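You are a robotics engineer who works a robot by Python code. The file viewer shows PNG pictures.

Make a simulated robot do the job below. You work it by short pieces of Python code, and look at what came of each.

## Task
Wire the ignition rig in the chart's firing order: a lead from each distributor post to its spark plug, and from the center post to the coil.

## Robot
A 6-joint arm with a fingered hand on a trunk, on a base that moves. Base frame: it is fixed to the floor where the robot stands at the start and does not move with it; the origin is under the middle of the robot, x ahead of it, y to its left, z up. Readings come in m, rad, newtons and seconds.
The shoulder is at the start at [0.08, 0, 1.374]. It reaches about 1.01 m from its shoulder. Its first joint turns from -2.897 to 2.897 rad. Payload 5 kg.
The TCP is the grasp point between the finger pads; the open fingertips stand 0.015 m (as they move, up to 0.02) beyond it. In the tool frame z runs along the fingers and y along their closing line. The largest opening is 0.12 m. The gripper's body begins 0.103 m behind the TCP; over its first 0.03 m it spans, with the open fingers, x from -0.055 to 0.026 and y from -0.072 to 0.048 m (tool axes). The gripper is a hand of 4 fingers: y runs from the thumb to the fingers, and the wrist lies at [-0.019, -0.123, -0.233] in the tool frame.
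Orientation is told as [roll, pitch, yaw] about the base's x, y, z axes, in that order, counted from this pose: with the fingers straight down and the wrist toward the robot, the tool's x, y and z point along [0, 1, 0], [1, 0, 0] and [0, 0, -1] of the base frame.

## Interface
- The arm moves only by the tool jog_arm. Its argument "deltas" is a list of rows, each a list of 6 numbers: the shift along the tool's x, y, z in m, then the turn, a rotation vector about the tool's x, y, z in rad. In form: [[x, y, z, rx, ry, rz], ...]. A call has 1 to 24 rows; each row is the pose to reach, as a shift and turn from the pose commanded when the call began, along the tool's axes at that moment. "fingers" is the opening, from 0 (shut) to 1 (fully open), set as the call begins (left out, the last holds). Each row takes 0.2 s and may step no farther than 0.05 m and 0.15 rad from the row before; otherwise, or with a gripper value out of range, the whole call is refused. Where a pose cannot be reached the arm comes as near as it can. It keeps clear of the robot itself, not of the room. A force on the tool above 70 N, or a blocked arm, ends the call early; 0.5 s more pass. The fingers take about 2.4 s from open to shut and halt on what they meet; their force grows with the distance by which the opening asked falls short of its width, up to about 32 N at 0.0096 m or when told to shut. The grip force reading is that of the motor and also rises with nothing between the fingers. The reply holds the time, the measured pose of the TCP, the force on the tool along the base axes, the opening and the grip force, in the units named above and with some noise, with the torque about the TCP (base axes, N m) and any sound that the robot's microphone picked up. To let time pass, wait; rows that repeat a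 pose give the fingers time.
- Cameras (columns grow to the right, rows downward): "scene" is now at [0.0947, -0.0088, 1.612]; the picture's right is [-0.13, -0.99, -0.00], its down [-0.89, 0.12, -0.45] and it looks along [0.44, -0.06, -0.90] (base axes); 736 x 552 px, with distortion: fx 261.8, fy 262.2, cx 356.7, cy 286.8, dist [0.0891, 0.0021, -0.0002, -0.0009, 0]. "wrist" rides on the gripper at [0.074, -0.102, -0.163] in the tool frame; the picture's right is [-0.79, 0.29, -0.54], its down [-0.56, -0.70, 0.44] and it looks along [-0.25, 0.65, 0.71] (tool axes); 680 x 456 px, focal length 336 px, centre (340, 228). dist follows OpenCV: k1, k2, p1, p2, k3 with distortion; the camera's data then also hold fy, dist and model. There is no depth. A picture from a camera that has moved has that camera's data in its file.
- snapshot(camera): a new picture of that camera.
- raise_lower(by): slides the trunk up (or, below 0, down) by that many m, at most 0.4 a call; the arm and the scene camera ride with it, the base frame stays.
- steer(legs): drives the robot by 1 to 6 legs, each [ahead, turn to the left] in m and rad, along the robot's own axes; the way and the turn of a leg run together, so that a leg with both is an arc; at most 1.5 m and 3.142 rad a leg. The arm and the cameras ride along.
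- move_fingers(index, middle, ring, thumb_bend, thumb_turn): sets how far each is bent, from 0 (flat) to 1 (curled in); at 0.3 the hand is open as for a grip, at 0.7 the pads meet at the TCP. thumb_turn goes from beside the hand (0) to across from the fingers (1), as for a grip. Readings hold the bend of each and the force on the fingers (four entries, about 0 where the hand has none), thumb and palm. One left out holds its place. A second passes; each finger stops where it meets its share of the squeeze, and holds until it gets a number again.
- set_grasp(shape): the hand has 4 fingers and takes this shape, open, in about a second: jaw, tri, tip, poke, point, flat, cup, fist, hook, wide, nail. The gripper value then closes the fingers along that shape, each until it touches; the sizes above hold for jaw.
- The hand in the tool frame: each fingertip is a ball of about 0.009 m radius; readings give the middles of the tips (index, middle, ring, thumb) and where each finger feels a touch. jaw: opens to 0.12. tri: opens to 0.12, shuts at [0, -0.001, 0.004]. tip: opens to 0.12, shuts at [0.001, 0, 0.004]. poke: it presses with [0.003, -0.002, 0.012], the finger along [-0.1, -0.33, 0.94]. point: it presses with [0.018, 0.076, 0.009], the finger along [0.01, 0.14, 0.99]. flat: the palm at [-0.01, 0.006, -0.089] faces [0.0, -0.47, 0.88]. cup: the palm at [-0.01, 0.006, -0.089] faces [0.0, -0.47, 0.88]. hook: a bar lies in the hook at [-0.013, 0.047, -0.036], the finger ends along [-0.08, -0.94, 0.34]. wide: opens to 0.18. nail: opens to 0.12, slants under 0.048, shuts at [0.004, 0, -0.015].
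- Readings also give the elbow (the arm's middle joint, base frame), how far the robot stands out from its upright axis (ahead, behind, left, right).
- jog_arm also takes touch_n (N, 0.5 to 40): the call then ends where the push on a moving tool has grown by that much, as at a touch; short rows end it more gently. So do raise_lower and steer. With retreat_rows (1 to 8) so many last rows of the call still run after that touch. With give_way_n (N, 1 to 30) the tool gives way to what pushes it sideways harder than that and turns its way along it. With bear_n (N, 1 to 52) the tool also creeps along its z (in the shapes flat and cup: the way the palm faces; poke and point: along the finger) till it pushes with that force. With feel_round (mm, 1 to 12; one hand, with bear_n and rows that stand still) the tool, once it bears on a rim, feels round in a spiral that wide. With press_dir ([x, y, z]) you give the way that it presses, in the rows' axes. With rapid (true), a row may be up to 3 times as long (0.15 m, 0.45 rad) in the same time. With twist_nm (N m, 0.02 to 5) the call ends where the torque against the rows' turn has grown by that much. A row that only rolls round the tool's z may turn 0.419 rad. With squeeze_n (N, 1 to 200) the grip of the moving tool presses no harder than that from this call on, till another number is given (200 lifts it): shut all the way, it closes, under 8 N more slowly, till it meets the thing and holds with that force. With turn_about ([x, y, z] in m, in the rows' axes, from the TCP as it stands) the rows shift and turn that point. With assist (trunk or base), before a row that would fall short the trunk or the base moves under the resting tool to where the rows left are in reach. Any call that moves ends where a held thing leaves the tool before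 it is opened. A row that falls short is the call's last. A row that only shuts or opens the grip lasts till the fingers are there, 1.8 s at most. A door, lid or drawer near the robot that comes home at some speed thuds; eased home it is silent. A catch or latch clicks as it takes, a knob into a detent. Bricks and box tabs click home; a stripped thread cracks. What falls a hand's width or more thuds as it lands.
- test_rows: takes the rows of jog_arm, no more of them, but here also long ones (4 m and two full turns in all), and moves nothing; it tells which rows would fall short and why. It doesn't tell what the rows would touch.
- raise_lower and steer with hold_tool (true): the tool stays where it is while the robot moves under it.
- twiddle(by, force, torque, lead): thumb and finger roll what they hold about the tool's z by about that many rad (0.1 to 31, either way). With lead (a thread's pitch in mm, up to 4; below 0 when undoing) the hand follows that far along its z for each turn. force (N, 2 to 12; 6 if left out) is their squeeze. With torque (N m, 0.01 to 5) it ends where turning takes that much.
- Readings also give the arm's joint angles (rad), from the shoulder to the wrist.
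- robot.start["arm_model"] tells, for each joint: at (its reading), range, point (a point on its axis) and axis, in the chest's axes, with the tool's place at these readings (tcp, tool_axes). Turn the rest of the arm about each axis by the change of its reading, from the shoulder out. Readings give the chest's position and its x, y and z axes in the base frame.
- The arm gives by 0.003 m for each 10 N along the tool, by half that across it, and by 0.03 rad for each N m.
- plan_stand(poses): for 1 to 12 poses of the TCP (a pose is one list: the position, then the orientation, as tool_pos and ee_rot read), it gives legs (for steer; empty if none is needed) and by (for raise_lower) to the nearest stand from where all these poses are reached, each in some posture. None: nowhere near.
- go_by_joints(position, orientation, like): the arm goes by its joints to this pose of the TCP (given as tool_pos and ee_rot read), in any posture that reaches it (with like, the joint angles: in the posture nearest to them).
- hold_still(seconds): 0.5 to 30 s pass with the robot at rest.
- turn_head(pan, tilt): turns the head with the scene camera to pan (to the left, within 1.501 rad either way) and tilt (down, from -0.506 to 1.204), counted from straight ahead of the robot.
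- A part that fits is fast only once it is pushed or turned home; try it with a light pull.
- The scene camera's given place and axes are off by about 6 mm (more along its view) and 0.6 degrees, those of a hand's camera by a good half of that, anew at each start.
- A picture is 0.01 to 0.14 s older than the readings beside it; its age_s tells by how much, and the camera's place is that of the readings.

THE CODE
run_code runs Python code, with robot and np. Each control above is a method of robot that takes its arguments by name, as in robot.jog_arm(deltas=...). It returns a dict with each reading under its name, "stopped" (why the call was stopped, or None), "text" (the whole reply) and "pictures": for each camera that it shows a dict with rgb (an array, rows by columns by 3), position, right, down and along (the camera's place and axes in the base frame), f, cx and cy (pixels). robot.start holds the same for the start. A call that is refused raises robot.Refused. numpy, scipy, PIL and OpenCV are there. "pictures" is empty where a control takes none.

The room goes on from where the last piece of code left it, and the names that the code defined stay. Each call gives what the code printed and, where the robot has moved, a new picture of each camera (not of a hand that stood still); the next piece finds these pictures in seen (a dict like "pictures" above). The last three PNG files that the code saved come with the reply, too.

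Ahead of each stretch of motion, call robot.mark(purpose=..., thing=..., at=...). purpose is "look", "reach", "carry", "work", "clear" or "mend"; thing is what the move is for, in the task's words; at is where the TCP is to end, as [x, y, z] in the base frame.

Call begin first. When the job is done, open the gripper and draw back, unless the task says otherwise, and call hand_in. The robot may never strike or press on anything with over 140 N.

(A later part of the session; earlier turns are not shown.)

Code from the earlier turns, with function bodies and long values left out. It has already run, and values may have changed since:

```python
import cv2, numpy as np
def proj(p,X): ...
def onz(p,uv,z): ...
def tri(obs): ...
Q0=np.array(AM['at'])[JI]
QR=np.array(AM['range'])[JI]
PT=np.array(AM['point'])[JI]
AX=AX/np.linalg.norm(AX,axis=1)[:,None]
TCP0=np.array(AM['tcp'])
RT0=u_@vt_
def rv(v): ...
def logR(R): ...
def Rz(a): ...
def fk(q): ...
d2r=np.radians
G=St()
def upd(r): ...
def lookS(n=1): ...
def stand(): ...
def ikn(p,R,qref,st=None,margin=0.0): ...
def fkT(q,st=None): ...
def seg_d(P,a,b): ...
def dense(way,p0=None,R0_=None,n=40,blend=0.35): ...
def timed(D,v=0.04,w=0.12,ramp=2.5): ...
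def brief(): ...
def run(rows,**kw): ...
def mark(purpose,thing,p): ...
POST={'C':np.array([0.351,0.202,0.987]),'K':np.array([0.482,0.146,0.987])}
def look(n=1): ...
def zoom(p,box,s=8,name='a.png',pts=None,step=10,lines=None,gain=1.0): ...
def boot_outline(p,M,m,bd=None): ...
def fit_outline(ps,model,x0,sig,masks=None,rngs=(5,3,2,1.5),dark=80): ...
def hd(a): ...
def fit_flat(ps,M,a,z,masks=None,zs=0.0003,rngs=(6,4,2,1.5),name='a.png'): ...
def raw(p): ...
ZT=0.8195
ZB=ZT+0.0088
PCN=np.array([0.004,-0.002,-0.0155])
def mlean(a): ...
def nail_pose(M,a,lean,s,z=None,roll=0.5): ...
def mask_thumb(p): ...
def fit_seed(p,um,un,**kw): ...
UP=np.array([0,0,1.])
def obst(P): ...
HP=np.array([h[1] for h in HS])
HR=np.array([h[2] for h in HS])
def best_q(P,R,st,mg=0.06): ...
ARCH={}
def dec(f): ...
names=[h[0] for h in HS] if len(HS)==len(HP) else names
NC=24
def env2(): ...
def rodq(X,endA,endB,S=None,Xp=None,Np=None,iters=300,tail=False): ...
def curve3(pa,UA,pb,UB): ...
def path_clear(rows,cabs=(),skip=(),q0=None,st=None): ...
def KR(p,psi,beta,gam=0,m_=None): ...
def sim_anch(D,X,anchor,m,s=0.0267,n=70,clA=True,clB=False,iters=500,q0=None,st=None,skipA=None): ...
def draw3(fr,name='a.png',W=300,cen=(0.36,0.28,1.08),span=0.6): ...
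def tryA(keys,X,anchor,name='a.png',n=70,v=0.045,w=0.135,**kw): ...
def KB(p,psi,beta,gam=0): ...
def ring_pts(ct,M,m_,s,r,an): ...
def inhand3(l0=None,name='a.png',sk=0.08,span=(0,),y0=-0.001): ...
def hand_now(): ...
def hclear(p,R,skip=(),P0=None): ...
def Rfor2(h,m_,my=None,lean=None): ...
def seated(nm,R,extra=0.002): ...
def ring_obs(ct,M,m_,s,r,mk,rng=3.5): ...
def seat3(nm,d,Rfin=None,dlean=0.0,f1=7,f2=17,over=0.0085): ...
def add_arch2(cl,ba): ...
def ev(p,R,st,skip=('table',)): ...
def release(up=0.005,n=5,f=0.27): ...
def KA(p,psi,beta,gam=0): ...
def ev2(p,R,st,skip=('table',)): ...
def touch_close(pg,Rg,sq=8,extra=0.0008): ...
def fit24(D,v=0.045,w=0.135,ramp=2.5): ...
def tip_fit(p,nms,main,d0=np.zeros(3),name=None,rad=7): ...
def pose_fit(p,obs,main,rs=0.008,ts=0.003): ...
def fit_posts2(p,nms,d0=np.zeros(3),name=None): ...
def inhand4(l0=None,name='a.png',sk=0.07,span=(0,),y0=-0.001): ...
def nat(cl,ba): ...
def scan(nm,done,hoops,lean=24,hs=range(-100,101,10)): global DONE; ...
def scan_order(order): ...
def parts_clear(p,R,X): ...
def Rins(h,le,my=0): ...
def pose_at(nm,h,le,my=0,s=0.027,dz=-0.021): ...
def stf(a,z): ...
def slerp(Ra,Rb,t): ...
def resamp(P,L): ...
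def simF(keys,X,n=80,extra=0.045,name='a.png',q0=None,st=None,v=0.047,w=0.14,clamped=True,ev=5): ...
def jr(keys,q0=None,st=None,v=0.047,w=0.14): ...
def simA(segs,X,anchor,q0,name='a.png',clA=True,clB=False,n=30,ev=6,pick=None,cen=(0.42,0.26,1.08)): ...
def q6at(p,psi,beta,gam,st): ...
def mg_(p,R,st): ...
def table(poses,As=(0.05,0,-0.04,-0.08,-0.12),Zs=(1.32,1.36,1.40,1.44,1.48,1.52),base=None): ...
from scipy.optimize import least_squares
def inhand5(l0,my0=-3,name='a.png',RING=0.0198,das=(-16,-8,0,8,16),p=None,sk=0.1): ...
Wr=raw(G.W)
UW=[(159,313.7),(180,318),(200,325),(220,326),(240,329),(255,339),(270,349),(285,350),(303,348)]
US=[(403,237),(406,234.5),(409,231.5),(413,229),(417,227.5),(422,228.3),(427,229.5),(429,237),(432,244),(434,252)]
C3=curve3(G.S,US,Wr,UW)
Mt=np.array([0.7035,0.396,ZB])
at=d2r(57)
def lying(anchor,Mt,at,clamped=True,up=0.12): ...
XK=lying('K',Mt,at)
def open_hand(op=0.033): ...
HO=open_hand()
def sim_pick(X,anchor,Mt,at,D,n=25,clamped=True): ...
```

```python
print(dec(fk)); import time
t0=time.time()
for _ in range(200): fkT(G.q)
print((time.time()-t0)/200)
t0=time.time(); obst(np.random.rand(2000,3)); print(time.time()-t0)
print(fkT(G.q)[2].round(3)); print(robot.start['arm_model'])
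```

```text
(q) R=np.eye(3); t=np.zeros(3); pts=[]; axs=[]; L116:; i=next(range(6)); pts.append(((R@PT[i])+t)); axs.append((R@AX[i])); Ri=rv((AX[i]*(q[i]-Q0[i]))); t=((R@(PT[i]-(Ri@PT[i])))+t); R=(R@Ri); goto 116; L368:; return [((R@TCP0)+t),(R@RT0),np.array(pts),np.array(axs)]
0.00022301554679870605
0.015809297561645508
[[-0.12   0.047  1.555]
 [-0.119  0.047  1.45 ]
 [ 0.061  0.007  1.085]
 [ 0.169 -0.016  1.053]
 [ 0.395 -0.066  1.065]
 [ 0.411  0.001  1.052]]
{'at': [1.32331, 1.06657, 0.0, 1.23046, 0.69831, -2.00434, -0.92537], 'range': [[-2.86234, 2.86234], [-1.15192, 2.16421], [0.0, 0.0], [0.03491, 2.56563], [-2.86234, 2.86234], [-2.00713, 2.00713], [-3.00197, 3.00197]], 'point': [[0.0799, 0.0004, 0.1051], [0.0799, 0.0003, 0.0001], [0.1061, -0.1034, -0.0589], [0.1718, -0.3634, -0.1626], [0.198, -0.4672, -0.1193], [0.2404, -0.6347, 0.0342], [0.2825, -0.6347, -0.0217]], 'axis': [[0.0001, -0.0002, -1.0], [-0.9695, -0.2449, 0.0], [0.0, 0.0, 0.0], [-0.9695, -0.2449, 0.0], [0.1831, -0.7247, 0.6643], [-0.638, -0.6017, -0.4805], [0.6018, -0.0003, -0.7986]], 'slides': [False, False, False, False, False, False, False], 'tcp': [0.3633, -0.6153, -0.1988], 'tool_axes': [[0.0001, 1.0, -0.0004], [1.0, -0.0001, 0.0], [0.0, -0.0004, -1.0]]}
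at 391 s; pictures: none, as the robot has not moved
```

```python
from scipy.interpolate import BSpline
from scipy.spatial import cKDTree
from scipy.spatial.transform import Rotation as Rot
def fkV(Q):
    n=len(Q); R=np.tile(np.eye(3),(n,1,1)); t=np.zeros((n,3)); pts=[]
    for i in range(6):
        pts.append(R@PT[i]+t); Ri=Rot.from_rotvec(np.outer(Q[:,i]-Q0[i],AX[i])).as_matrix()
        t=np.einsum('nij,nj->ni',R,PT[i]-Ri@PT[i])+t; R=R@Ri
    return R@TCP0+t,R@RT0,np.stack(pts,1)
def fkTV(Q,ST):
    p,R,pts=fkV(Q); ST=np.broadcast_to(np.array(ST,float),(len(Q),4))
    Rb=Rot.from_rotvec(np.outer(ST[:,2],[0,0,1])).as_matrix(); o=ST[:,[0,1,3]]
    return np.einsum('nij,nj->ni',Rb,p)+o,Rb@R,np.einsum('nij,nkj->nki',Rb,pts)+o[:,None]
FR=np.array([0.065,0.058,0.052,0.05,0.05,0.05,0.052,0.056,0.06]); FT=np.linspace(0,1,9)[None,:,None]
def cabtree(cabs): 
    return cKDTree(np.concatenate([np.concatenate([np.linspace(a,b,5) for a,b in zip(X[:-1],X[1:])]) for X in cabs]))
def clearV(Q,ST,tree,H,HRad,skip=()):
    p,R,pts=fkTV(Q,ST); n=len(Q)
    Hw=p[:,None]+np.einsum('nij,kj->nki',R,H)
    Fw=np.concatenate([pts[:,2:3]*(1-FT)+pts[:,4:5]*FT,pts[:,1:2]*0.25+pts[:,2:3]*0.75],1); fr=np.r_[FR,0.06]
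    A=np.concatenate([Hw,Fw],1); rad=np.r_[HRad,fr]
    o=obst(A.reshape(-1,3)); dr=np.min([v for k,v in o.items() if k not in skip],0).reshape(n,-1)-rad
    dc=tree.query(A.reshape(-1,3))[0].reshape(n,-1)-rad-0.0035
    return p,R,dr,dc
def bsp(k,n):
    d=min(3,k-1); kn=np.r_[np.zeros(d),np.linspace(0,1,k-d+1),np.ones(d)]
    return BSpline(kn,np.eye(k),d)(np.linspace(0,1,n))
def smin(d,T=0.003): mn=d.min(1); return mn-T*np.log(np.exp(-(d-mn[:,None])/T).sum(1))*0.5
def plan(qs,sts,cabs,H=None,HRad=None,thr=0.025,thc=0.02,k=3,n=22,skip=(),mg=0.08,nfev=40,slope=0.35,verbose=True,extra=None):
    """qs: list (one per stand) of lists of joint via points; consecutive lists share their end point"""
    H=HO if H is None else H; HRad=HR if HRad is None else HRad
    tree=cabtree(cabs); B=bsp(k+2,n); C=[]
    for L in qs:
        L=np.array(L); s=np.r_[0,np.cumsum(np.linalg.norm(np.diff(L,axis=0),axis=1))]; s/=s[-1]
        Qi=np.array([np.interp(np.linspace(0,1,n),s,L[:,j]) for j in range(6)]).T
        c_=np.linalg.lstsq(B[:,1:-1],Qi-np.outer(B[:,0],L[0])-np.outer(B[:,-1],L[-1]),rcond=None)[0]
        C+=list(c_)+[L[-1]]
    q0=np.array(qs[0][0]); q1=C[-1]; x0=np.array(C[:-1]).ravel()
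    def build(x,B=B):
        Cc=np.r_[[q0],x.reshape(-1,6),[q1]]; return [B@Cc[i*(k+1):i*(k+1)+k+2] for i in range(len(qs))]
    def allq(x):
        segs=build(x); Q=[];S=[]
        for i,sg in enumerate(segs):
            if i: 
                Q.append(np.tile(sg[0],(5,1))); S.append(np.linspace(sts[i-1],sts[i],7)[1:-1])
            Q.append(sg); S.append(np.tile(sts[i],(n,1)))
        return segs,np.concatenate(Q),np.concatenate(S)
    _,Q,S=allq(x0); p,R,dr,dc=clearV(Q,S,tree,H,HRad,skip); r0,r1,c0,c1=dr[0],dr[-1],dc[0],dc[-1]; pa,pb=p[0],p[-1]
    def res(x,info=False):
        segs,Q,S=allq(x); p,R,dr,dc=clearV(Q,S,tree,H,HRad,skip)
        da=np.linalg.norm(p-pa,axis=1)[:,None]*slope; db=np.linalg.norm(p-pb,axis=1)[:,None]*slope
        tr=np.minimum(thr,np.minimum(r0+da,r1+db)-0.001); tc=np.minimum(thc,np.minimum(c0+da,c1+db)-0.001)
        if info: return segs,Q,S,p,R,dr,dc
        o=[np.sqrt((np.maximum(tr-dr,0)**2).sum(1)+1e-10)*60,np.sqrt((np.maximum(tc-dc,0)**2).sum(1)+1e-10)*45]
        lim=np.minimum(mg,np.minimum(np.minimum(q0-QR[:,0],QR[:,1]-q0),np.minimum(q1-QR[:,0],QR[:,1]-q1)))
        o.append((np.maximum(QR[:,0]+lim-Q,0)+np.maximum(Q-QR[:,1]+lim,0)).ravel()*15); o.append(np.maximum(min(0.4,q0[2],q1[2])-Q[:,2],0)*10)
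        for sg in segs:
            pp,RR,_=fkV(sg); w=Rot.from_matrix(RR[1:]@RR[:-1].transpose(0,2,1)).as_rotvec()
            v=np.c_[np.diff(pp,axis=0),w/3.2,np.diff(sg,axis=0)*0.08]
            o.append(v.ravel()*5); o.append(np.diff(v,axis=0).ravel()*18)
        if extra: o.append(extra(p,R,Q))
        return np.concatenate(o)
    s=least_squares(res,x0,max_nfev=nfev,diff_step=None,x_scale=0.2,ftol=1e-3)
    segs,Q,S,p,R,dr,dc=res(s.x,True); nm=list(names)+['boot']*(len(H)-len(names))+['fore']*9+['upper']
    if verbose:
        for i in list(range(0,len(Q)-1,verbose if verbose>1 else 2))+[len(Q)-1]:
            print(i,p[i].round(3),Q[i].round(2),'rigid %.3f %s cab %.3f %s'%(dr[i].min(),nm[dr[i].argmin()],dc[i].min(),nm[dc[i].argmin()]))
    out=[]
    for sg,st in zip(build(s.x,bsp(k+2,150)),sts):
        pp,RR,_=fkTV(sg,st); out.append((list(zip(pp,RR)),sg))
    return out
def follow(D):
    """shift a planned path so that it starts at the measured pose"""
    dp=G.p-D[0][0]; dR=logR(G.R@D[0][1].T); n=len(D)
    return [(p+dp*max(0,1-3*i/n),rv(dR*max(0,1-3*i/n))@R) for i,(p,R) in enumerate(D)]
LE=10; m=mlean(d2r(LE))
pg,Rg=nail_pose(Mt,at+d2r(4),LE,0.0265,roll=1.2)
for a_,z in ((0.18,1.48),(0.18,1.49),(0.18,1.50),(0.2,1.50),(0.2,1.51),(0.22,1.53)): print(a_,z,ev2(pg,Rg,stf(a_,z)),'|',ev2(pg+[0,0,0.06],Rg,stf(a_,z)))
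```

```text
0.18 1.48 q2 0.57 q3 0.77 q6 -0.89 q7 1.24 c (0.035, 'fore', 'D3') ar [0.061, -0.038, -0.037] | q2 0.52 q3 1.04 q6 -1.09 q7 1.12 c (0.047, 'fore', 'D3') ar [0.066, -0.024, -0.021]
0.18 1.49 q2 0.59 q3 0.71 q6 -0.85 q7 1.27 c (0.044, 'fore', 'D3') ar [0.067, -0.03, -0.032] | q2 0.52 q3 1.00 q6 -1.06 q7 1.14 c (0.054, 'fore', 'D3') ar [0.069, -0.019, -0.017]
0.18 1.5 q2 0.61 q3 0.63 q6 -0.81 q7 1.31 c (0.053, 'fore', 'D3') ar [0.073, -0.022, -0.023] | q2 0.53 q3 0.96 q6 -1.03 q7 1.15 c (0.06, 'fore', 'D3') ar [0.073, -0.014, -0.012]
0.2 1.5 q2 0.52 q3 0.80 q6 -0.87 q7 1.26 c (0.04, 'fore', 'D3') ar [0.064, -0.034, -0.035] | q2 0.46 q3 1.07 q6 -1.07 q7 1.13 c (0.052, 'fore', 'D3') ar [0.068, -0.021, -0.018]
0.2 1.51 q2 0.54 q3 0.74 q6 -0.83 q7 1.29 c (0.048, 'fore', 'D3') ar [0.07, -0.027, -0.029] | q2 0.47 q3 1.04 q6 -1.04 q7 1.15 c (0.058, 'fore', 'D3') ar [0.072, -0.016, -0.013]
0.22 1.53 q2 0.49 q3 0.75 q6 -0.81 q7 1.31 c (0.054, 'fore', 'D3') ar [0.074, -0.022, -0.023] | q2 0.42 q3 1.06 q6 -1.01 q7 1.16 c (0.063, 'fore', 'D3') ar [0.076, -0.012, -0.01]
at 391 s; pictures: none, as the robot has not moved
```

```python
stL=stf(0.183,1.512)
q_h=best_q(pg+[0,0,0.07],Rg,stL); print(q_h,ev2(pg,Rg,stL))
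pm,Rm=KR((0.52,0.22,1.17),140,35,10); q_m=best_q(pm,Rm,stand()); print(q_m)
q_u=ikn(G.p+[0.02,-0.02,0.12],G.R,G.q); print(q_u)
cabs=list(ARCH.values())+[XK]
t0=time.time()
PL=plan([[G.q,q_u,q_m],[q_m,q_h]],[stand(),stL],cabs,skip=('table',))
print(time.time()-t0,[len(fit24(D)) for D,_ in PL])
```

```text
[ 0.0643  0.5192  0.9733 -0.4753 -1.0269  1.1542] q2 0.63 q3 0.56 q6 -0.76 q7 1.35 c (0.064, 'fore', 'D3') ar [0.08, -0.011, -0.012]
[ 0.3199  0.5657  1.8562  0.2601 -1.5597 -0.7974]
[ 0.742   0.4718  1.4454  1.394  -1.6259 -2.5618]
0 [0.491 0.168 0.989] [ 0.72  0.37  1.25  1.38 -1.55 -2.85] rigid 0.005 thumb cab 0.005 flange
2 [0.508 0.18  1.074] [ 0.69  0.45  1.39  1.38 -1.6  -2.63] rigid 0.052 thumb cab 0.020 palm
4 [0.515 0.191 1.119] [ 0.66  0.5   1.49  1.32 -1.61 -2.42] rigid 0.096 thumb cab 0.035 palm
6 [0.522 0.198 1.137] [ 0.62  0.53  1.56  1.22 -1.61 -2.23] rigid 0.116 thumb cab 0.062 palm
8 [0.53  0.201 1.139] [ 0.59  0.54  1.6   1.1  -1.59 -2.04] rigid 0.121 thumb cab 0.062 cam
10 [0.537 0.202 1.135] [ 0.55  0.55  1.64  0.97 -1.57 -1.85] rigid 0.120 thumb cab 0.059 cam
12 [0.539 0.203 1.131] [ 0.51  0.55  1.68  0.84 -1.56 -1.67] rigid 0.117 thumb cab 0.061 cam
14 [0.537 0.205 1.13 ] [ 0.47  0.55  1.72  0.72 -1.55 -1.47] rigid 0.116 thumb cab 0.068 cam
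16 [0.532 0.209 1.128] [ 0.43  0.55  1.75  0.6  -1.56 -1.28] rigid 0.114 thumb cab 0.079 cam
18 [0.526 0.214 1.125] [ 0.39  0.54  1.78  0.48 -1.56 -1.09] rigid 0.110 thumb cab 0.080 thumb
20 [0.52  0.219 1.117] [ 0.34  0.53  1.8   0.34 -1.56 -0.89] rigid 0.105 thumb cab 0.075 thumb
22 [0.543 0.236 1.122] [ 0.32  0.53  1.81  0.27 -1.56 -0.79] rigid 0.122 thumb cab 0.082 thumb
24 [0.597 0.265 1.143] [ 0.32  0.53  1.81  0.27 -1.56 -0.79] rigid 0.138 fore cab 0.086 fore
26 [0.65  0.295 1.163] [ 0.32  0.53  1.81  0.27 -1.56 -0.79] rigid 0.126 fore cab 0.070 fore
28 [0.681 0.313 1.163] [ 0.3   0.53  1.78  0.23 -1.54 -0.7 ] rigid 0.119 fore cab 0.063 fore
30 [0.688 0.32  1.14 ] [ 0.28  0.53  1.71  0.16 -1.49 -0.53] rigid 0.120 fore cab 0.065 fore
32 [0.694 0.328 1.115] [ 0.25  0.53  1.64  0.08 -1.43 -0.34] rigid 0.121 fore cab 0.063 fore
34 [0.699 0.336 1.088] [ 0.23  0.53  1.56  0.01 -1.38 -0.16] rigid 0.123 fore cab 0.059 fore
36 [0.702 0.343 1.06 ] [ 0.2   0.53  1.48 -0.06 -1.33  0.02] rigid 0.124 fore cab 0.051 fore
38 [0.704 0.35  1.03 ] [ 0.18  0.52  1.41 -0.13 -1.28  0.21] rigid 0.121 fore cab 0.043 fore
40 [0.703 0.356 1.   ] [ 0.16  0.52  1.33 -0.2  -1.23  0.4 ] rigid 0.117 fore cab 0.033 fore
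42 [0.701 0.361 0.97 ] [ 0.13  0.51  1.25 -0.26 -1.18  0.58] rigid 0.110 fore cab 0.020 fore
44 [0.698 0.365 0.94 ] [ 0.11  0.51  1.16 -0.33 -1.13  0.77] rigid 0.103 fore cab 0.008 fore
46 [0.694 0.368 0.911] [ 0.09  0.51  1.07 -0.4  -1.08  0.96] rigid 0.094 fore cab -0.004 fore
48 [0.691 0.371 0.884] [ 0.06  0.52  0.97 -0.48 -1.03  1.15] rigid 0.087 fore cab -0.014 fore
44.36463737487793 [17, 15]
at 391 s; pictures: none, as the robot has not moved
```

```python
mark('reach','fourth lead, its free boot',pg)
r=run(fit24(follow(PL[0][0]))); assert not r['stopped']
upd(robot.raise_lower(by=round(float(stL[3]-stand()[3]),3)))
upd(robot.steer(legs=[[0.183,0]])); brief(); print(stand(),stL)
r=run(fit24(follow(PL[1][0])))
look(2); lookS(1)
zoom(G.W,(220,230,420,400),5,'b.png',gain=1.5,pts=proj(raw(G.W),np.array([Mt,Mt-0.0425*hd(at)])))
```

```text
t 394.3 p [0.515  0.2193 1.1112] F [-0.7  0.7 -0.3] w 0.033 grip 0.0 stop None {}
t 397.6 p [0.6765 0.3095 1.1714] F [-0.9  0.6  0.3] w 0.033 grip 0.0 stop None {}
(np.float64(-0.02601934397377404), np.float64(0.09721725021401516), np.float64(0.5005271823666989), np.float64(1.5123)) (np.float64(-0.02892386344920725), np.float64(0.0963181112941122), np.float64(0.5002449352333411), 1.512)
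t 401.1 p [0.6915 0.3705 0.8855] F [-0.  -0.1 -0.5] w 0.033 grip 0.1 stop None {}
at 401 s; pictures: scene, wrist, b.png
```

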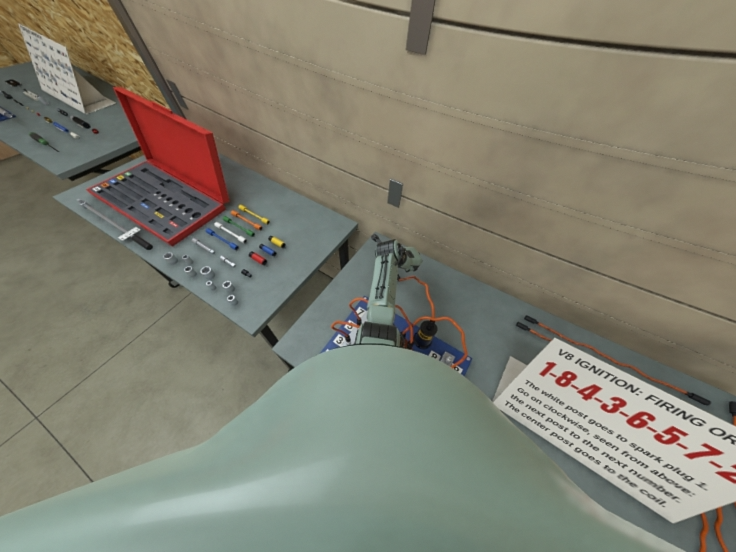

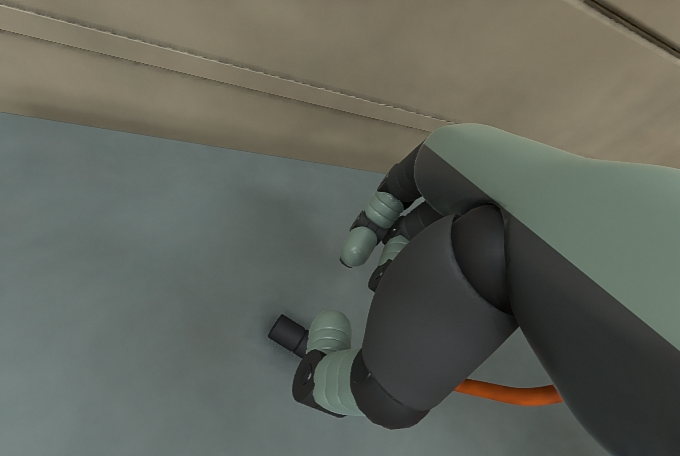

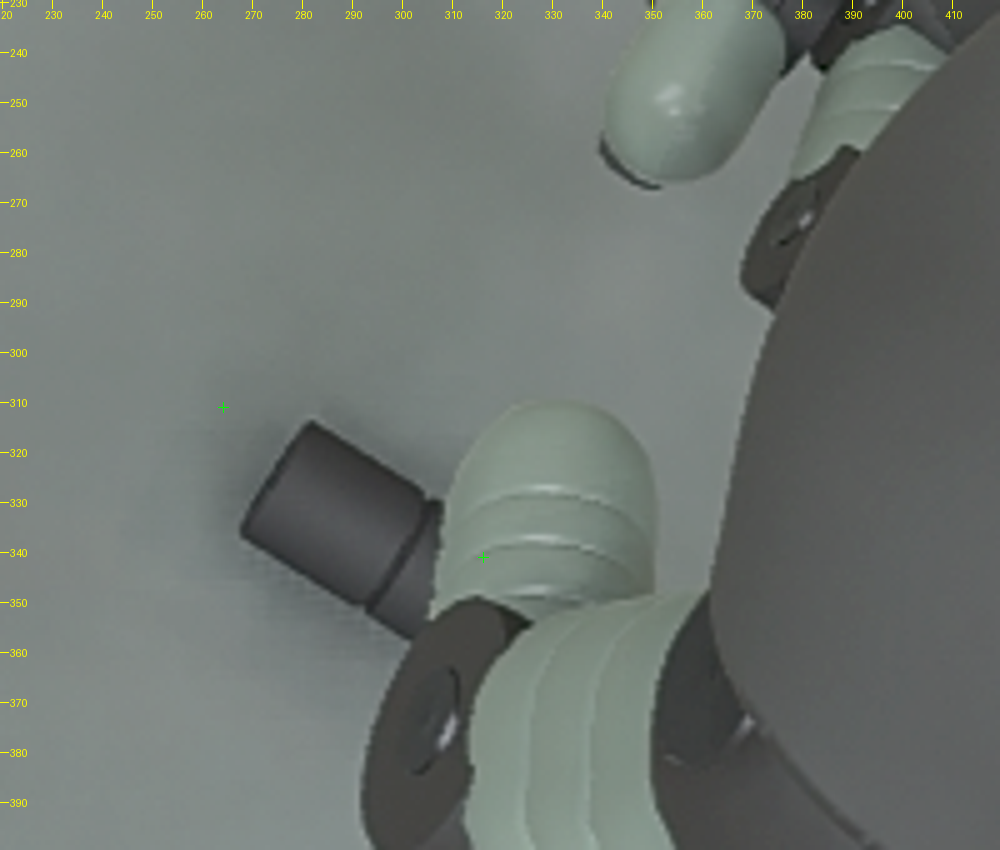

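```python
Mt,at=fit_seed(raw(G.W),(275,325.5),(325,358),masks=[mask_thumb(G.W)],name='a.png')
XK=lying('K',Mt,at)
for le in (6,10):
    pg,Rg=nail_pose(Mt,at+d2r(3),le,0.0245,roll=1.2); print(pg,ev2(pg,Rg,stand()))
zoom(G.W,(400,330,620,456),4,'b.png',lines=[proj(raw(G.W),XK[3:])])
```

```text
boot [0.6937 0.3897 0.9508 0.8284] deg 54.5 sd [0.0002 0.0001 0.0083 0.0002] (32, 0.25)
[0.6807 0.3662 0.8141] q2 0.65 q3 0.53 q6 -0.86 q7 1.42 c (0.075, 'fore', 'D3') ar [0.094, -0.006, -0.005]
[0.6813 0.3671 0.814 ] q2 0.59 q3 0.64 q6 -0.83 q7 1.41 c (0.058, 'fore', 'D3') ar [0.079, -0.02, -0.017]
at 401 s; pictures: a.png, b.png
```

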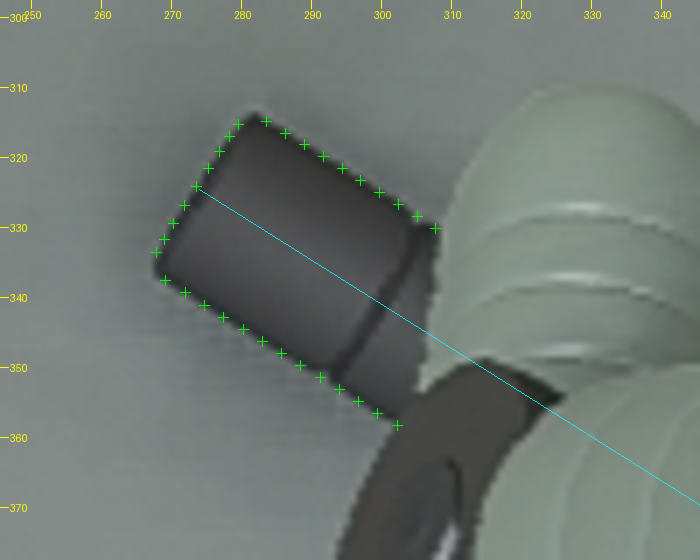

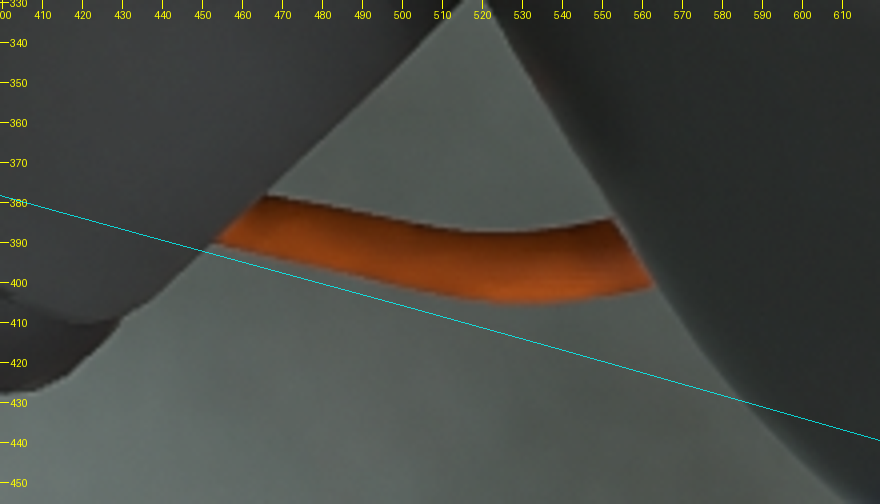

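```python
LE=8; m=mlean(d2r(LE))
pg,Rg=nail_pose(Mt,at+d2r(3),LE,0.0245,roll=1.2)
yv=Rg[:,1]
rows=timed(dense([(pg+[0,0,0.035]+yv*0.003,Rg),(pg+[0,0,0.008]+yv*0.001,Rg)]),v=0.009,w=0.05,ramp=1.0)
r=run(rows)
look(2)
zoom(G.W,(240,220,420,360),5,'b.png',gain=1.5)
M2,a2=fit_flat([raw(G.W)],Mt,at,0.8286,[mask_thumb(G.W)],zs=0.0004,name='a.png')
```

```text
t 403.3 p [0.6824 0.3673 0.8224] F [-0.2 -0.5  0.5] w 0.033 grip 0.0 stop None {}
boot [0.6949 0.3864 0.7553 0.8353] deg 43.3 sd [0.0006 0.0006 0.0113 0.0014] (33, 0.69)
at 403 s; pictures: scene, wrist, b.png, a.png
```

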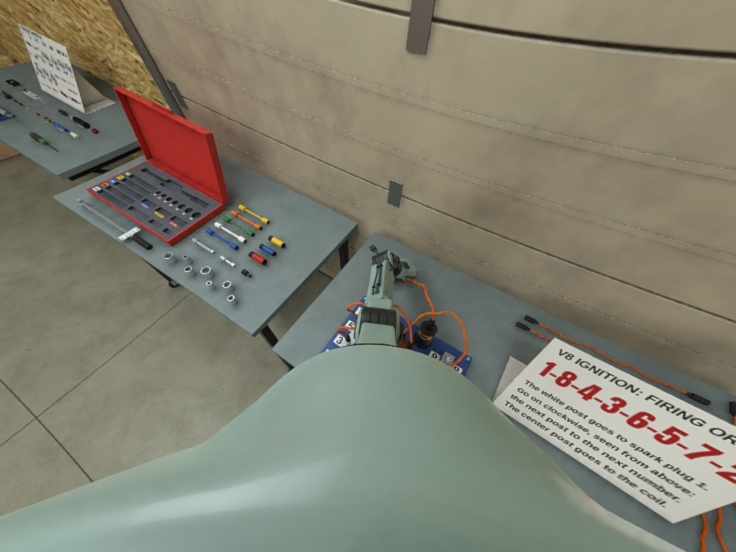

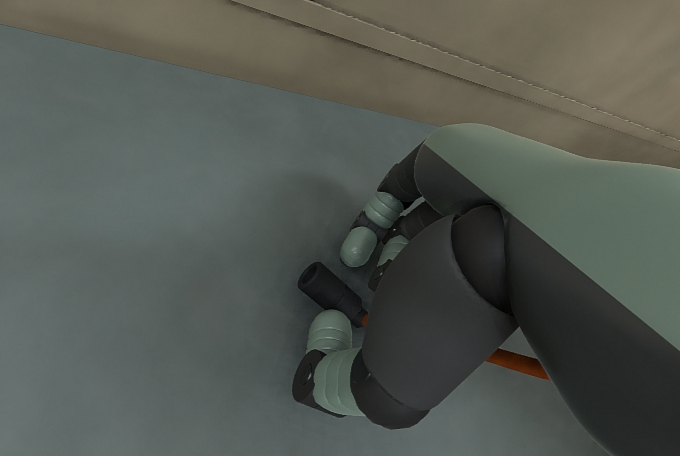

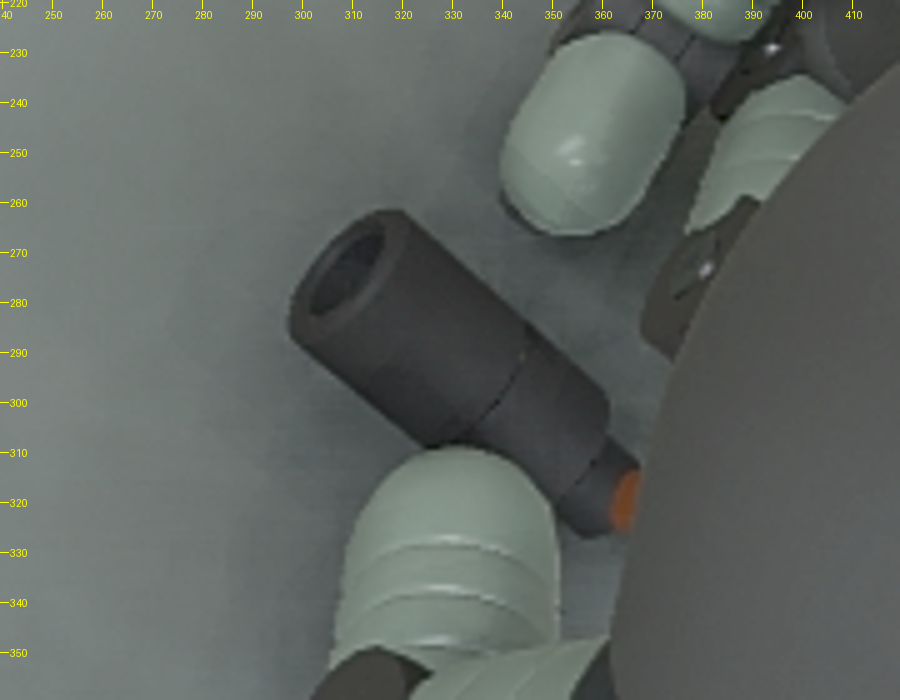

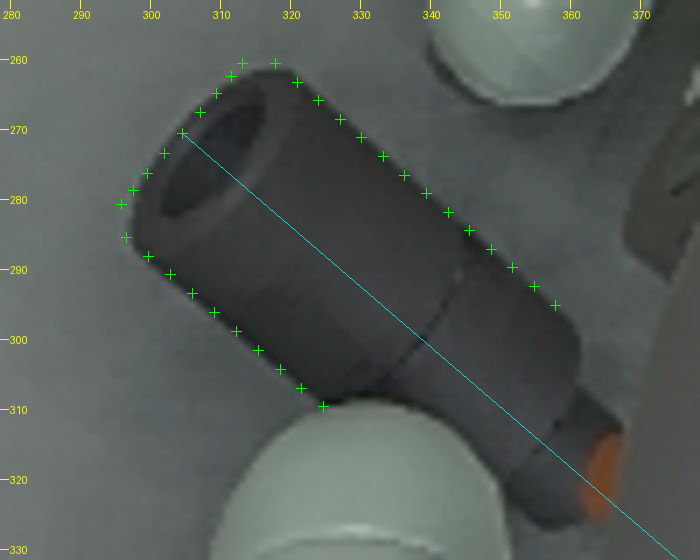

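```python
Wr=raw(G.W)
def mdlT(p,x):
    m_=hd(x[2])*np.cos(x[3])+np.array([0,0,np.sin(x[3])])
    return boot_outline(p,np.array([x[0],x[1],ZT+0.0003+0.0088*np.cos(x[3])+0.033*np.sin(x[3])]),m_)
x,sd,dat,qq=fit_outline([Wr],mdlT,[0.691,0.388,d2r(56),d2r(18)],[0.01,0.01,0.3,0.2],[mask_thumb(G.W)],(8,5,3,2,1.5))
print(x[:2],np.degrees(x[2:]),sd,qq)
zoom(Wr,(280,250,380,335),7,'a.png',pts=mdlT(Wr,x)[0],gain=1.5)
mT=hd(x[2])*np.cos(x[3])+np.array([0,0,np.sin(x[3])]); MT=np.array([x[0],x[1],ZT+0.0003+0.0088*np.cos(x[3])+0.033*np.sin(x[3])])
pinT=MT-0.027*mT; print('pinch',pinT,'now',G.p+G.R@PCN)
for pin_,ps in (((0.70,0.40),95),((0.70,0.415),100),((0.69,0.425),100),((0.68,0.43),105)):
    M_=np.r_[pin_,ZB]+0.027*hd(d2r(ps)); X_=lying('K',M_,d2r(ps)); e=X_[-3]-X_[-1]
    for le in (8,18):
        p,R=nail_pose(M_,d2r(ps),le,0.027,roll=1.2)
        Xd=np.concatenate([np.linspace(a,b,5) for a,b in zip(X_[:-1],X_[1:])]); dd=(np.linalg.norm((p+HO@R.T)[:,None]-Xd[None],axis=2)-HR[:,None]-0.0035).min(1)
        print(pin_,ps,le,'chord %.3f slope %.0f'%(np.linalg.norm(X_[0]-X_[-1]),np.degrees(np.arcsin(e[2]/np.linalg.norm(e)))),'gap %.3f %s'%(dd.min(),names[dd.argmin()]),ev2(p,R,stand()))
```

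```text
[0.6888 0.387 ] [62.243  26.8185] [0.0007 0.0002 0.0344 0.0419] (32, 0.21)
pinch [0.6776 0.3657 0.8304] now [0.6816 0.3687 0.8391]
(0.7, 0.4) 95 8 chord 0.365 slope 38 gap 0.012 mid q2 0.71 q3 0.41 q6 -0.48 q7 0.38 c (0.077, 'fore', 'D3') ar [0.075, 0.024, 0.013]
(0.7, 0.4) 95 18 chord 0.365 slope 38 gap 0.008 mid q2 0.71 q3 0.37 q6 -0.41 q7 0.07 c (0.069, 'fore', 'D3') ar [0.055, 0.032, 0.016]
(0.7, 0.415) 100 8 chord 0.376 slope 35 gap 0.013 mid -
(0.7, 0.415) 100 18 chord 0.376 slope 35 gap 0.009 mid -
(0.69, 0.425) 100 8 chord 0.377 slope 35 gap 0.013 mid q2 0.73 q3 0.37 q6 -0.46 q7 0.27 c (0.084, 'fore', 'D3') ar [0.086, 0.024, 0.016]
(0.69, 0.425) 100 18 chord 0.377 slope 35 gap 0.009 mid -
(0.68, 0.43) 105 8 chord 0.375 slope 35 gap 0.013 mid q2 0.68 q3 0.46 q6 -0.51 q7 0.09 c (0.072, 'fore', 'D3') ar [0.075, 0.014, 0.004]
(0.68, 0.43) 105 18 chord 0.375 slope 35 gap 0.009 mid -
at 403 s; pictures: a.png
```

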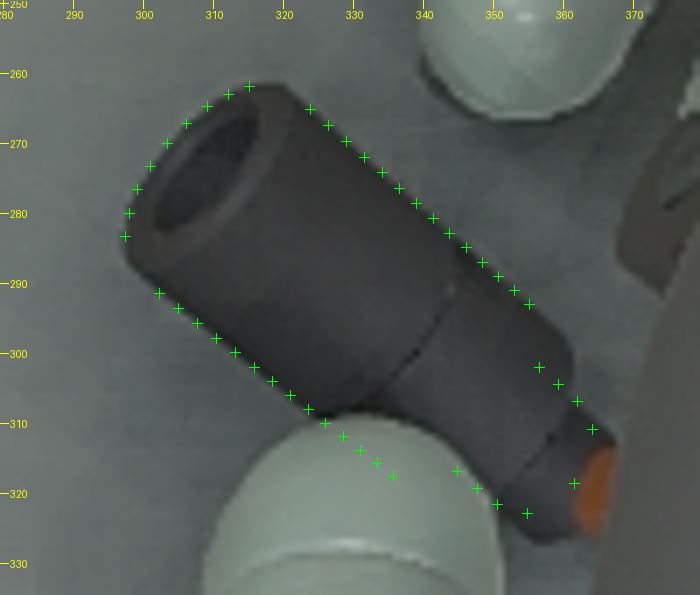

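```python
pT,RT_=KR((0.6785,0.367,0.8318),57.5,0,-1.2)
m18=mlean(d2r(18))
pE,RE=KR((0.688,0.397,0.8325),95,0,-1.2)
pF,RF=KR((0.688,0.397,0.8365),95,0,-1.2,m18)
print(ev2(pE,RE,stand()),ev2(pF-[0,0,0.007],RF,stand()))
mark('work','fourth lead, its free boot: lay it flat for the grip',pE)
r=run(timed(dense([(pT,RT_)]),v=0.004,w=0.05,ramp=0.8)+[(pT,RT_)]*4,fingers=0.0,squeeze_n=7)
print(r['finger forces'])
if r['gripper_width']<0.02 and r['gripper_width']>0.008:
    r=run(timed(dense([(pE,RE)]),v=0.01,w=0.11,ramp=1.5))
    r=run([(pE,RE)]*2+timed(dense([(pF,RF)],pE,RE),v=0.01,w=0.07,ramp=1.0),fingers=0.25)
look(2)
zoom(G.W,(240,220,420,360),5,'b.png',gain=1.5)
```

```text
q2 0.61 q3 0.61 q6 -0.58 q7 0.37 c (0.055, 'fore', 'D3') ar [0.056, 0.002, -0.011] q2 0.61 q3 0.56 q6 -0.50 q7 0.13 c (0.046, 'fore', 'D3') ar [0.035, 0.012, -0.009]
t 405.2 p [0.6787 0.3665 0.8151] F [-0.4 -0.9  0.1] w 0.0121 grip 6.8 stop None {'touch': [[0.0053, 0.0071, -0.0155], None, None, [0.0028, -0.0097, -0.0172]]}
[5.5, 0.1, 0.1, 0.0, 5.8, 0.1]
t 407.2 p [0.6902 0.394  0.8163] F [-0.9 -0.7 -0.3] w 0.0117 grip 7.0 stop None {'touch': [[0.0049, 0.0061, -0.0149], None, None, [0.0018, -0.01, -0.0163]]}
t 408.9 p [0.6885 0.3986 0.8202] F [-0.2  0.   0.2] w 0.0322 grip 0.0 stop None {}
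at 410 s; pictures: scene, wrist, b.png
```

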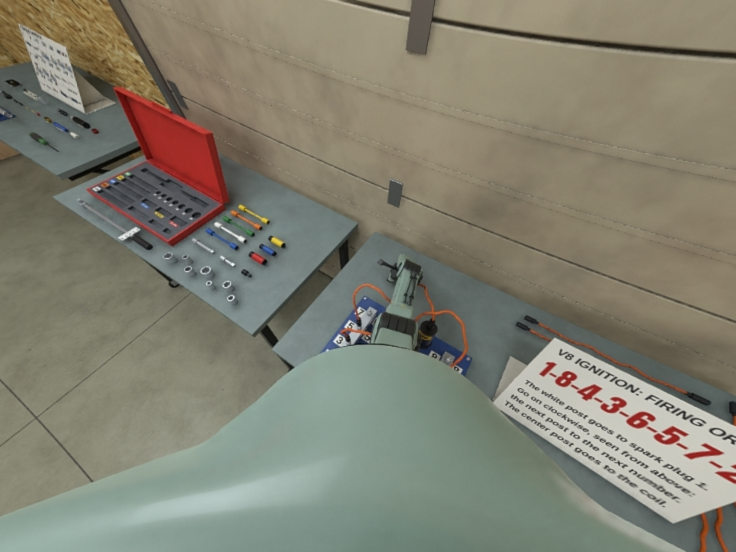

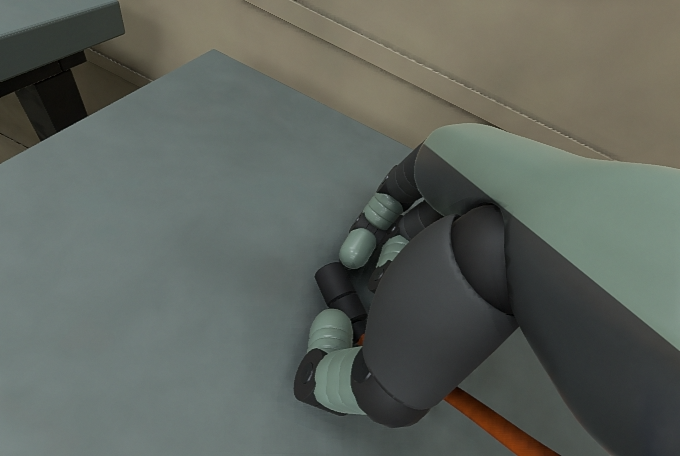

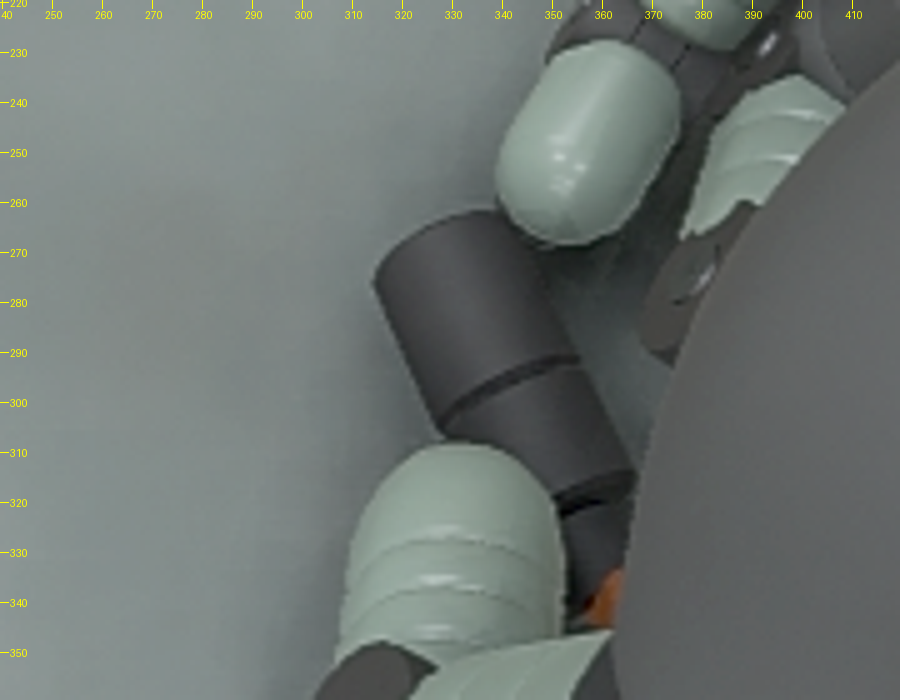

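```python
Wr=raw(G.W)
Mt,at=fit_seed(Wr,(327,272),(362,336),masks=[mask_thumb(G.W)],name='a.png')
x,sd,dat,qq=fit_outline([Wr],mdlT,[Mt[0],Mt[1],at,0.01],[0.01,0.01,0.3,0.2],[mask_thumb(G.W)],(3,2,1.5)); print(x[:2],np.degrees(x[2:]),np.degrees(sd[2:]),qq)
XK=lying('K',Mt,at); e=XK[-3]-XK[-1]; print('chord %.3f slope %.0f'%(np.linalg.norm(XK[0]-XK[-1]),np.degrees(np.arcsin(e[2]/np.linalg.norm(e)))),XK[-1])
zoom(G.W,(340,300,620,456),4,'b.png',lines=[proj(Wr,XK[3:])])
Xd=np.concatenate([np.linspace(a,b,5) for a,b in zip(XK[:-1],XK[1:])])
for dy in (0,8,16):
  for le in (0,6,12,18):
    p,R=nail_pose(Mt,at,le,0.027,roll=1.2); pin=p+R@PCN; R=Rz(d2r(dy))@R; p=pin-R@PCN
    dd=(np.linalg.norm((p+HO@R.T)[:,None]-Xd[None],axis=2)-HR[:,None]-0.0035).min(1)
    print(dy,le,'gap %.3f %s'%(dd.min(),names[dd.argmin()]),ev2(p,R,stand()))
```

```text
boot [0.7007 0.4076 0.8615 0.8284] deg 49.4 sd [0.0002 0.0001 0.0128 0.0002] (23, 0.42)
[0.6996 0.4078] [50.2419  4.1341] [1.5963 4.0667] (24, 0.52)
chord 0.343 slope 46 [0.673  0.3754 0.826 ]
0 0 gap -0.000 ring -
0 6 gap -0.006 ring -
0 12 gap -0.011 ring q2 0.69 q3 0.42 q6 -0.83 q7 1.70 c (0.088, 'fore', 'D3') ar [0.11, -0.002, 0.004]
0 18 gap -0.011 ring q2 0.59 q3 0.60 q6 -0.79 q7 1.70 c (0.059, 'fore', 'D3') ar [0.087, -0.026, -0.022]
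8 0 gap 0.002 ring -
8 6 gap -0.002 ring -
8 12 gap -0.005 ring q2 0.62 q3 0.57 q6 -0.79 q7 1.47 c (0.066, 'fore', 'D3') ar [0.089, -0.017, -0.013]
8 18 gap -0.005 palm q2 0.54 q3 0.69 q6 -0.73 q7 1.48 c (0.045, 'fore', 'D3') ar [0.071, -0.025, -0.027]
16 0 gap 0.006 ring -
16 6 gap 0.003 ring q2 0.66 q3 0.52 q6 -0.78 q7 1.28 c (0.076, 'fore', 'D3') ar [0.095, -0.006, -0.004]
16 12 gap 0.002 ring q2 0.57 q3 0.65 q6 -0.73 q7 1.25 c (0.052, 'fore', 'D3') ar [0.073, -0.022, -0.02]
16 18 gap -0.004 palm q2 0.52 q3 0.73 q6 -0.66 q7 1.23 c (0.035, 'fore', 'D3') ar [0.058, -0.02, -0.026]
at 410 s; pictures: a.png, b.png
```

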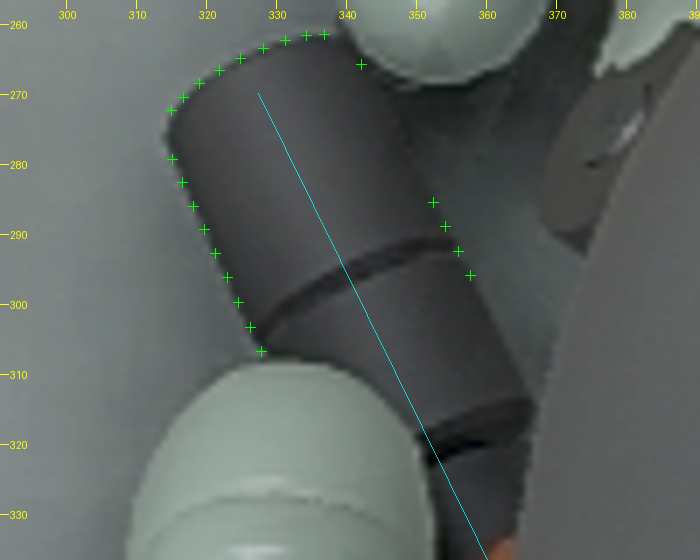

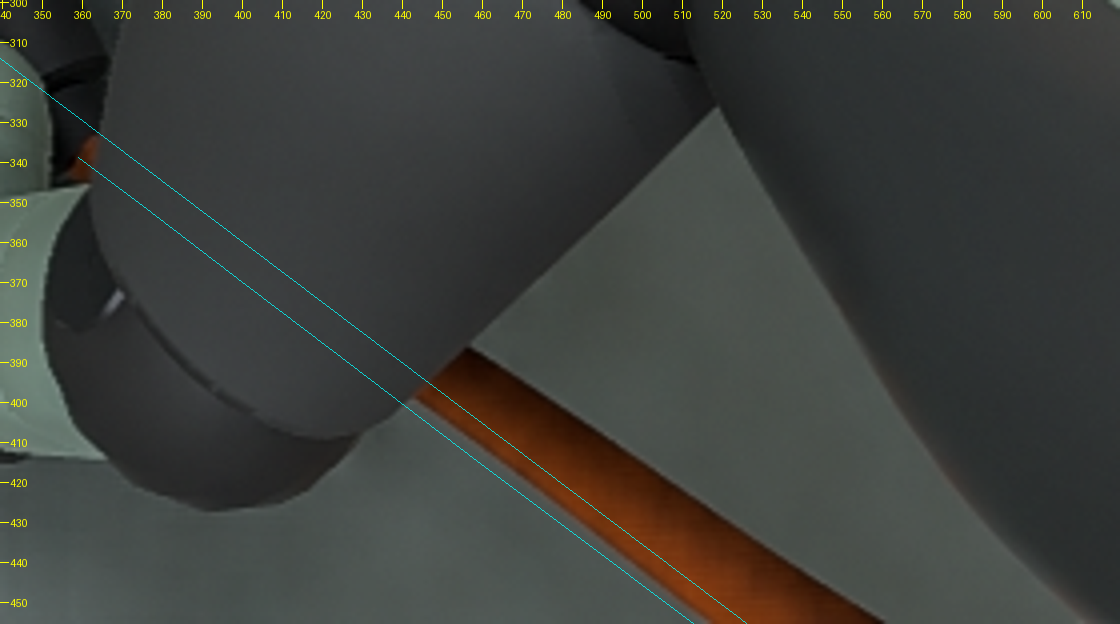

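```python
LE=13; m=mlean(d2r(LE))
pin=Mt-0.0272*hd(at); pin[2]=0.830
pg,Rg=KR(pin,np.degrees(at)+18,0,-1.2)
print(ev2(pg,Rg,stand()))
Dm=dense([(pg+[0,0,0.005],Rg)])
print([ (seg_d(p+G.tips[[0,3]]@R.T,Mt,Mt-0.033*hd(at))-0.0088-0.009).round(4).tolist() for p,R in Dm[::8]])
mark('reach','fourth lead, its free boot',pg)
ok=touch_close(pg,Rg,sq=8)
look(1)
G.ih=np.array([d2r(LE),0,0.027,0,0,0.0088])
inhand5(LE,my0=8,sk=0.2)
```

```text
q2 0.55 q3 0.68 q6 -0.71 q7 1.19 c (0.046, 'fore', 'D3') ar [0.067, -0.021, -0.021]
[[0.0018, 0.0002], [0.0035, 0.0017], [0.0053, 0.0029], [0.0069, 0.004], [0.0083, 0.0048]]
t 413.1 p [0.6837 0.3874 0.8148] F [-0.1 -0.2  2.2] w 0.0312 grip 0.1 stop stopped in row 14: the force on the tool changed by as much as was asked; the commanded pose now lies on the row's line, as far along as the tool got {'touch': [[-0.0018, 0.0185, -0.0068], None, None, None]}
tips over table [0.0099 0.0126]
t 415.1 p [0.6843 0.3868 0.815 ] F [0.  0.5 1.5] w 0.012 grip 4.0 stop None {'touch': [[0.0046, 0.008, -0.0137], None, None, [0.0012, -0.0107, -0.0176]]}
ff [3.4, 0.0, 0.1, 0.1, 3.8, 0.1]
in hand: lean 14.8 m_y 7.5 s 0.0253 off -0.0017 y -0.0000 r 0.0089 ring 0.0198 n 18 0 M [ 0.0283 -0.0009 -0.0112] [(-11.4, [15.0, 7.0]), (-11.1, [13.0, 6.0]), (-10.6, [19.0, 10.0]), (-10.6, [15.0, 8.0]), (-10.6, [15.0, 8.0]), (-10.6, [15.0, 8.0])]
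at 415 s; pictures: scene, wrist, a.png
```

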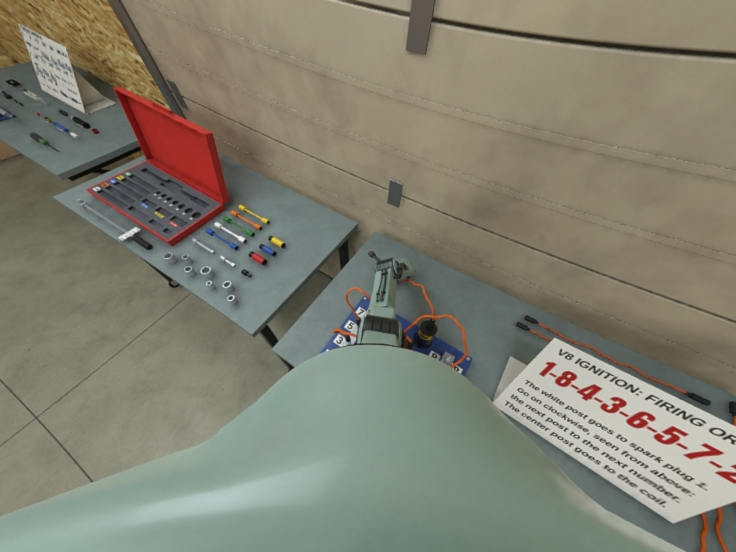

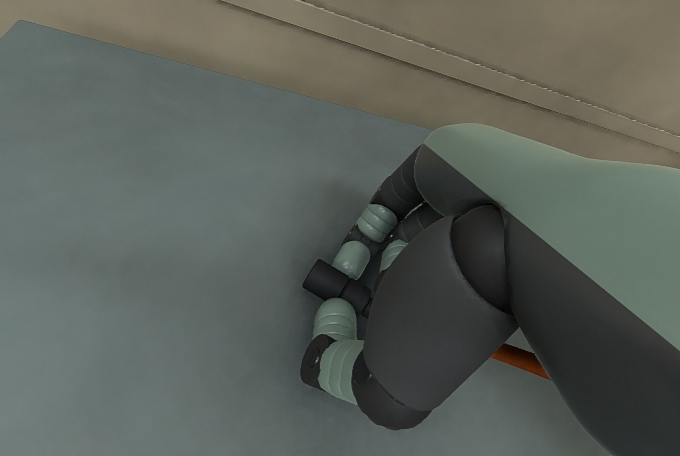

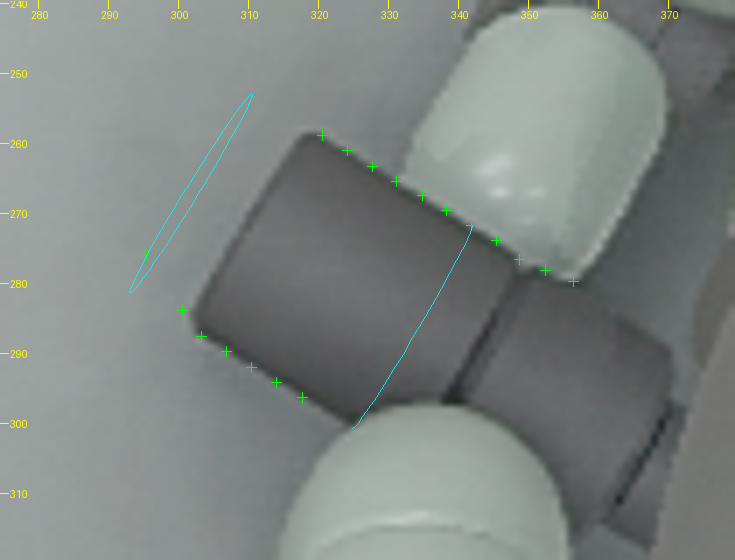

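```python
G.ih[2]=0.020
inhand5(14,my0=8,sk=0.2)
for h in (-10,0,10,20):
  for le in (14,20):
    for my in (0,6):
        R=Rfor2(h,G.bm,my,le); p,_=seated('C',R)
        print(h,le,my,'tilt %.1f'%np.degrees(np.arccos(-(R@G.bm)[2])),hclear(p,R,skip=('C',)))
```

```text
in hand: lean 17.8 m_y 9.5 s 0.0200 off -0.0018 y -0.0001 r 0.0089 ring 0.0198 n 25 10 M [ 0.023  -0.001  -0.0116] [(-22.4, [18.0, 9.0]), (-22.4, [18.0, 9.0]), (-22.4, [18.0, 9.0]), (-22.4, [18.0, 9.0]), (-22.4, [18.0, 9.0]), (-22.4, [18.0, 9.0])]
-10 14 0 tilt 10.2 [(-0.0023, 'idx', 'D2'), (-0.0016, 'thumb', 'D7')]
-10 14 6 tilt 5.1 [(-0.0025, 'idx', 'D2'), (0.0025, 'thumb', 'D7')]
-10 20 0 tilt 9.7 [(-0.0018, 'idx', 'D2'), (0.0008, 'thumb', 'D7')]
-10 20 6 tilt 4.1 [(-0.0023, 'idx', 'D2'), (0.005, 'thumb', 'D7')]
0 14 0 tilt 10.2 [(-0.0001, 'idx', 'D1'), (0.001, 'thumb', 'D7')]
0 14 6 tilt 5.1 [(-0.003, 'idx', 'D1'), (0.0018, 'idx', 'D2')]
0 20 0 tilt 9.7 [(0.0017, 'idx', 'D1'), (0.0018, 'idx', 'D2')]
0 20 6 tilt 4.1 [(-0.0022, 'idx', 'D1'), (0.0022, 'idx', 'D2')]
10 14 0 tilt 10.2 [(-0.0045, 'idx', 'D1'), (-0.0009, 'thumb', 'D6')]
10 14 6 tilt 5.1 [(-0.0086, 'idx', 'D1'), (0.0024, 'thumb', 'D6')]
10 20 0 tilt 9.7 [(-0.0022, 'idx', 'D1'), (0.0001, 'thumb', 'D6')]
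10 20 6 tilt 4.1 [(-0.0063, 'idx', 'D1'), (0.0034, 'thumb', 'D6')]
20 14 0 tilt 10.2 [(-0.0058, 'idx', 'D1'), (-0.0018, 'thumb', 'D6')]
20 14 6 tilt 5.1 [(-0.0099, 'idx', 'D1'), (0.002, 'thumb', 'D6')]
20 20 0 tilt 9.7 [(-0.0039, 'idx', 'D1'), (-0.0006, 'thumb', 'D6')]
20 20 6 tilt 4.1 [(-0.008, 'idx', 'D1'), (0.0033, 'thumb', 'D6')]
at 415 s; pictures: a.png
```

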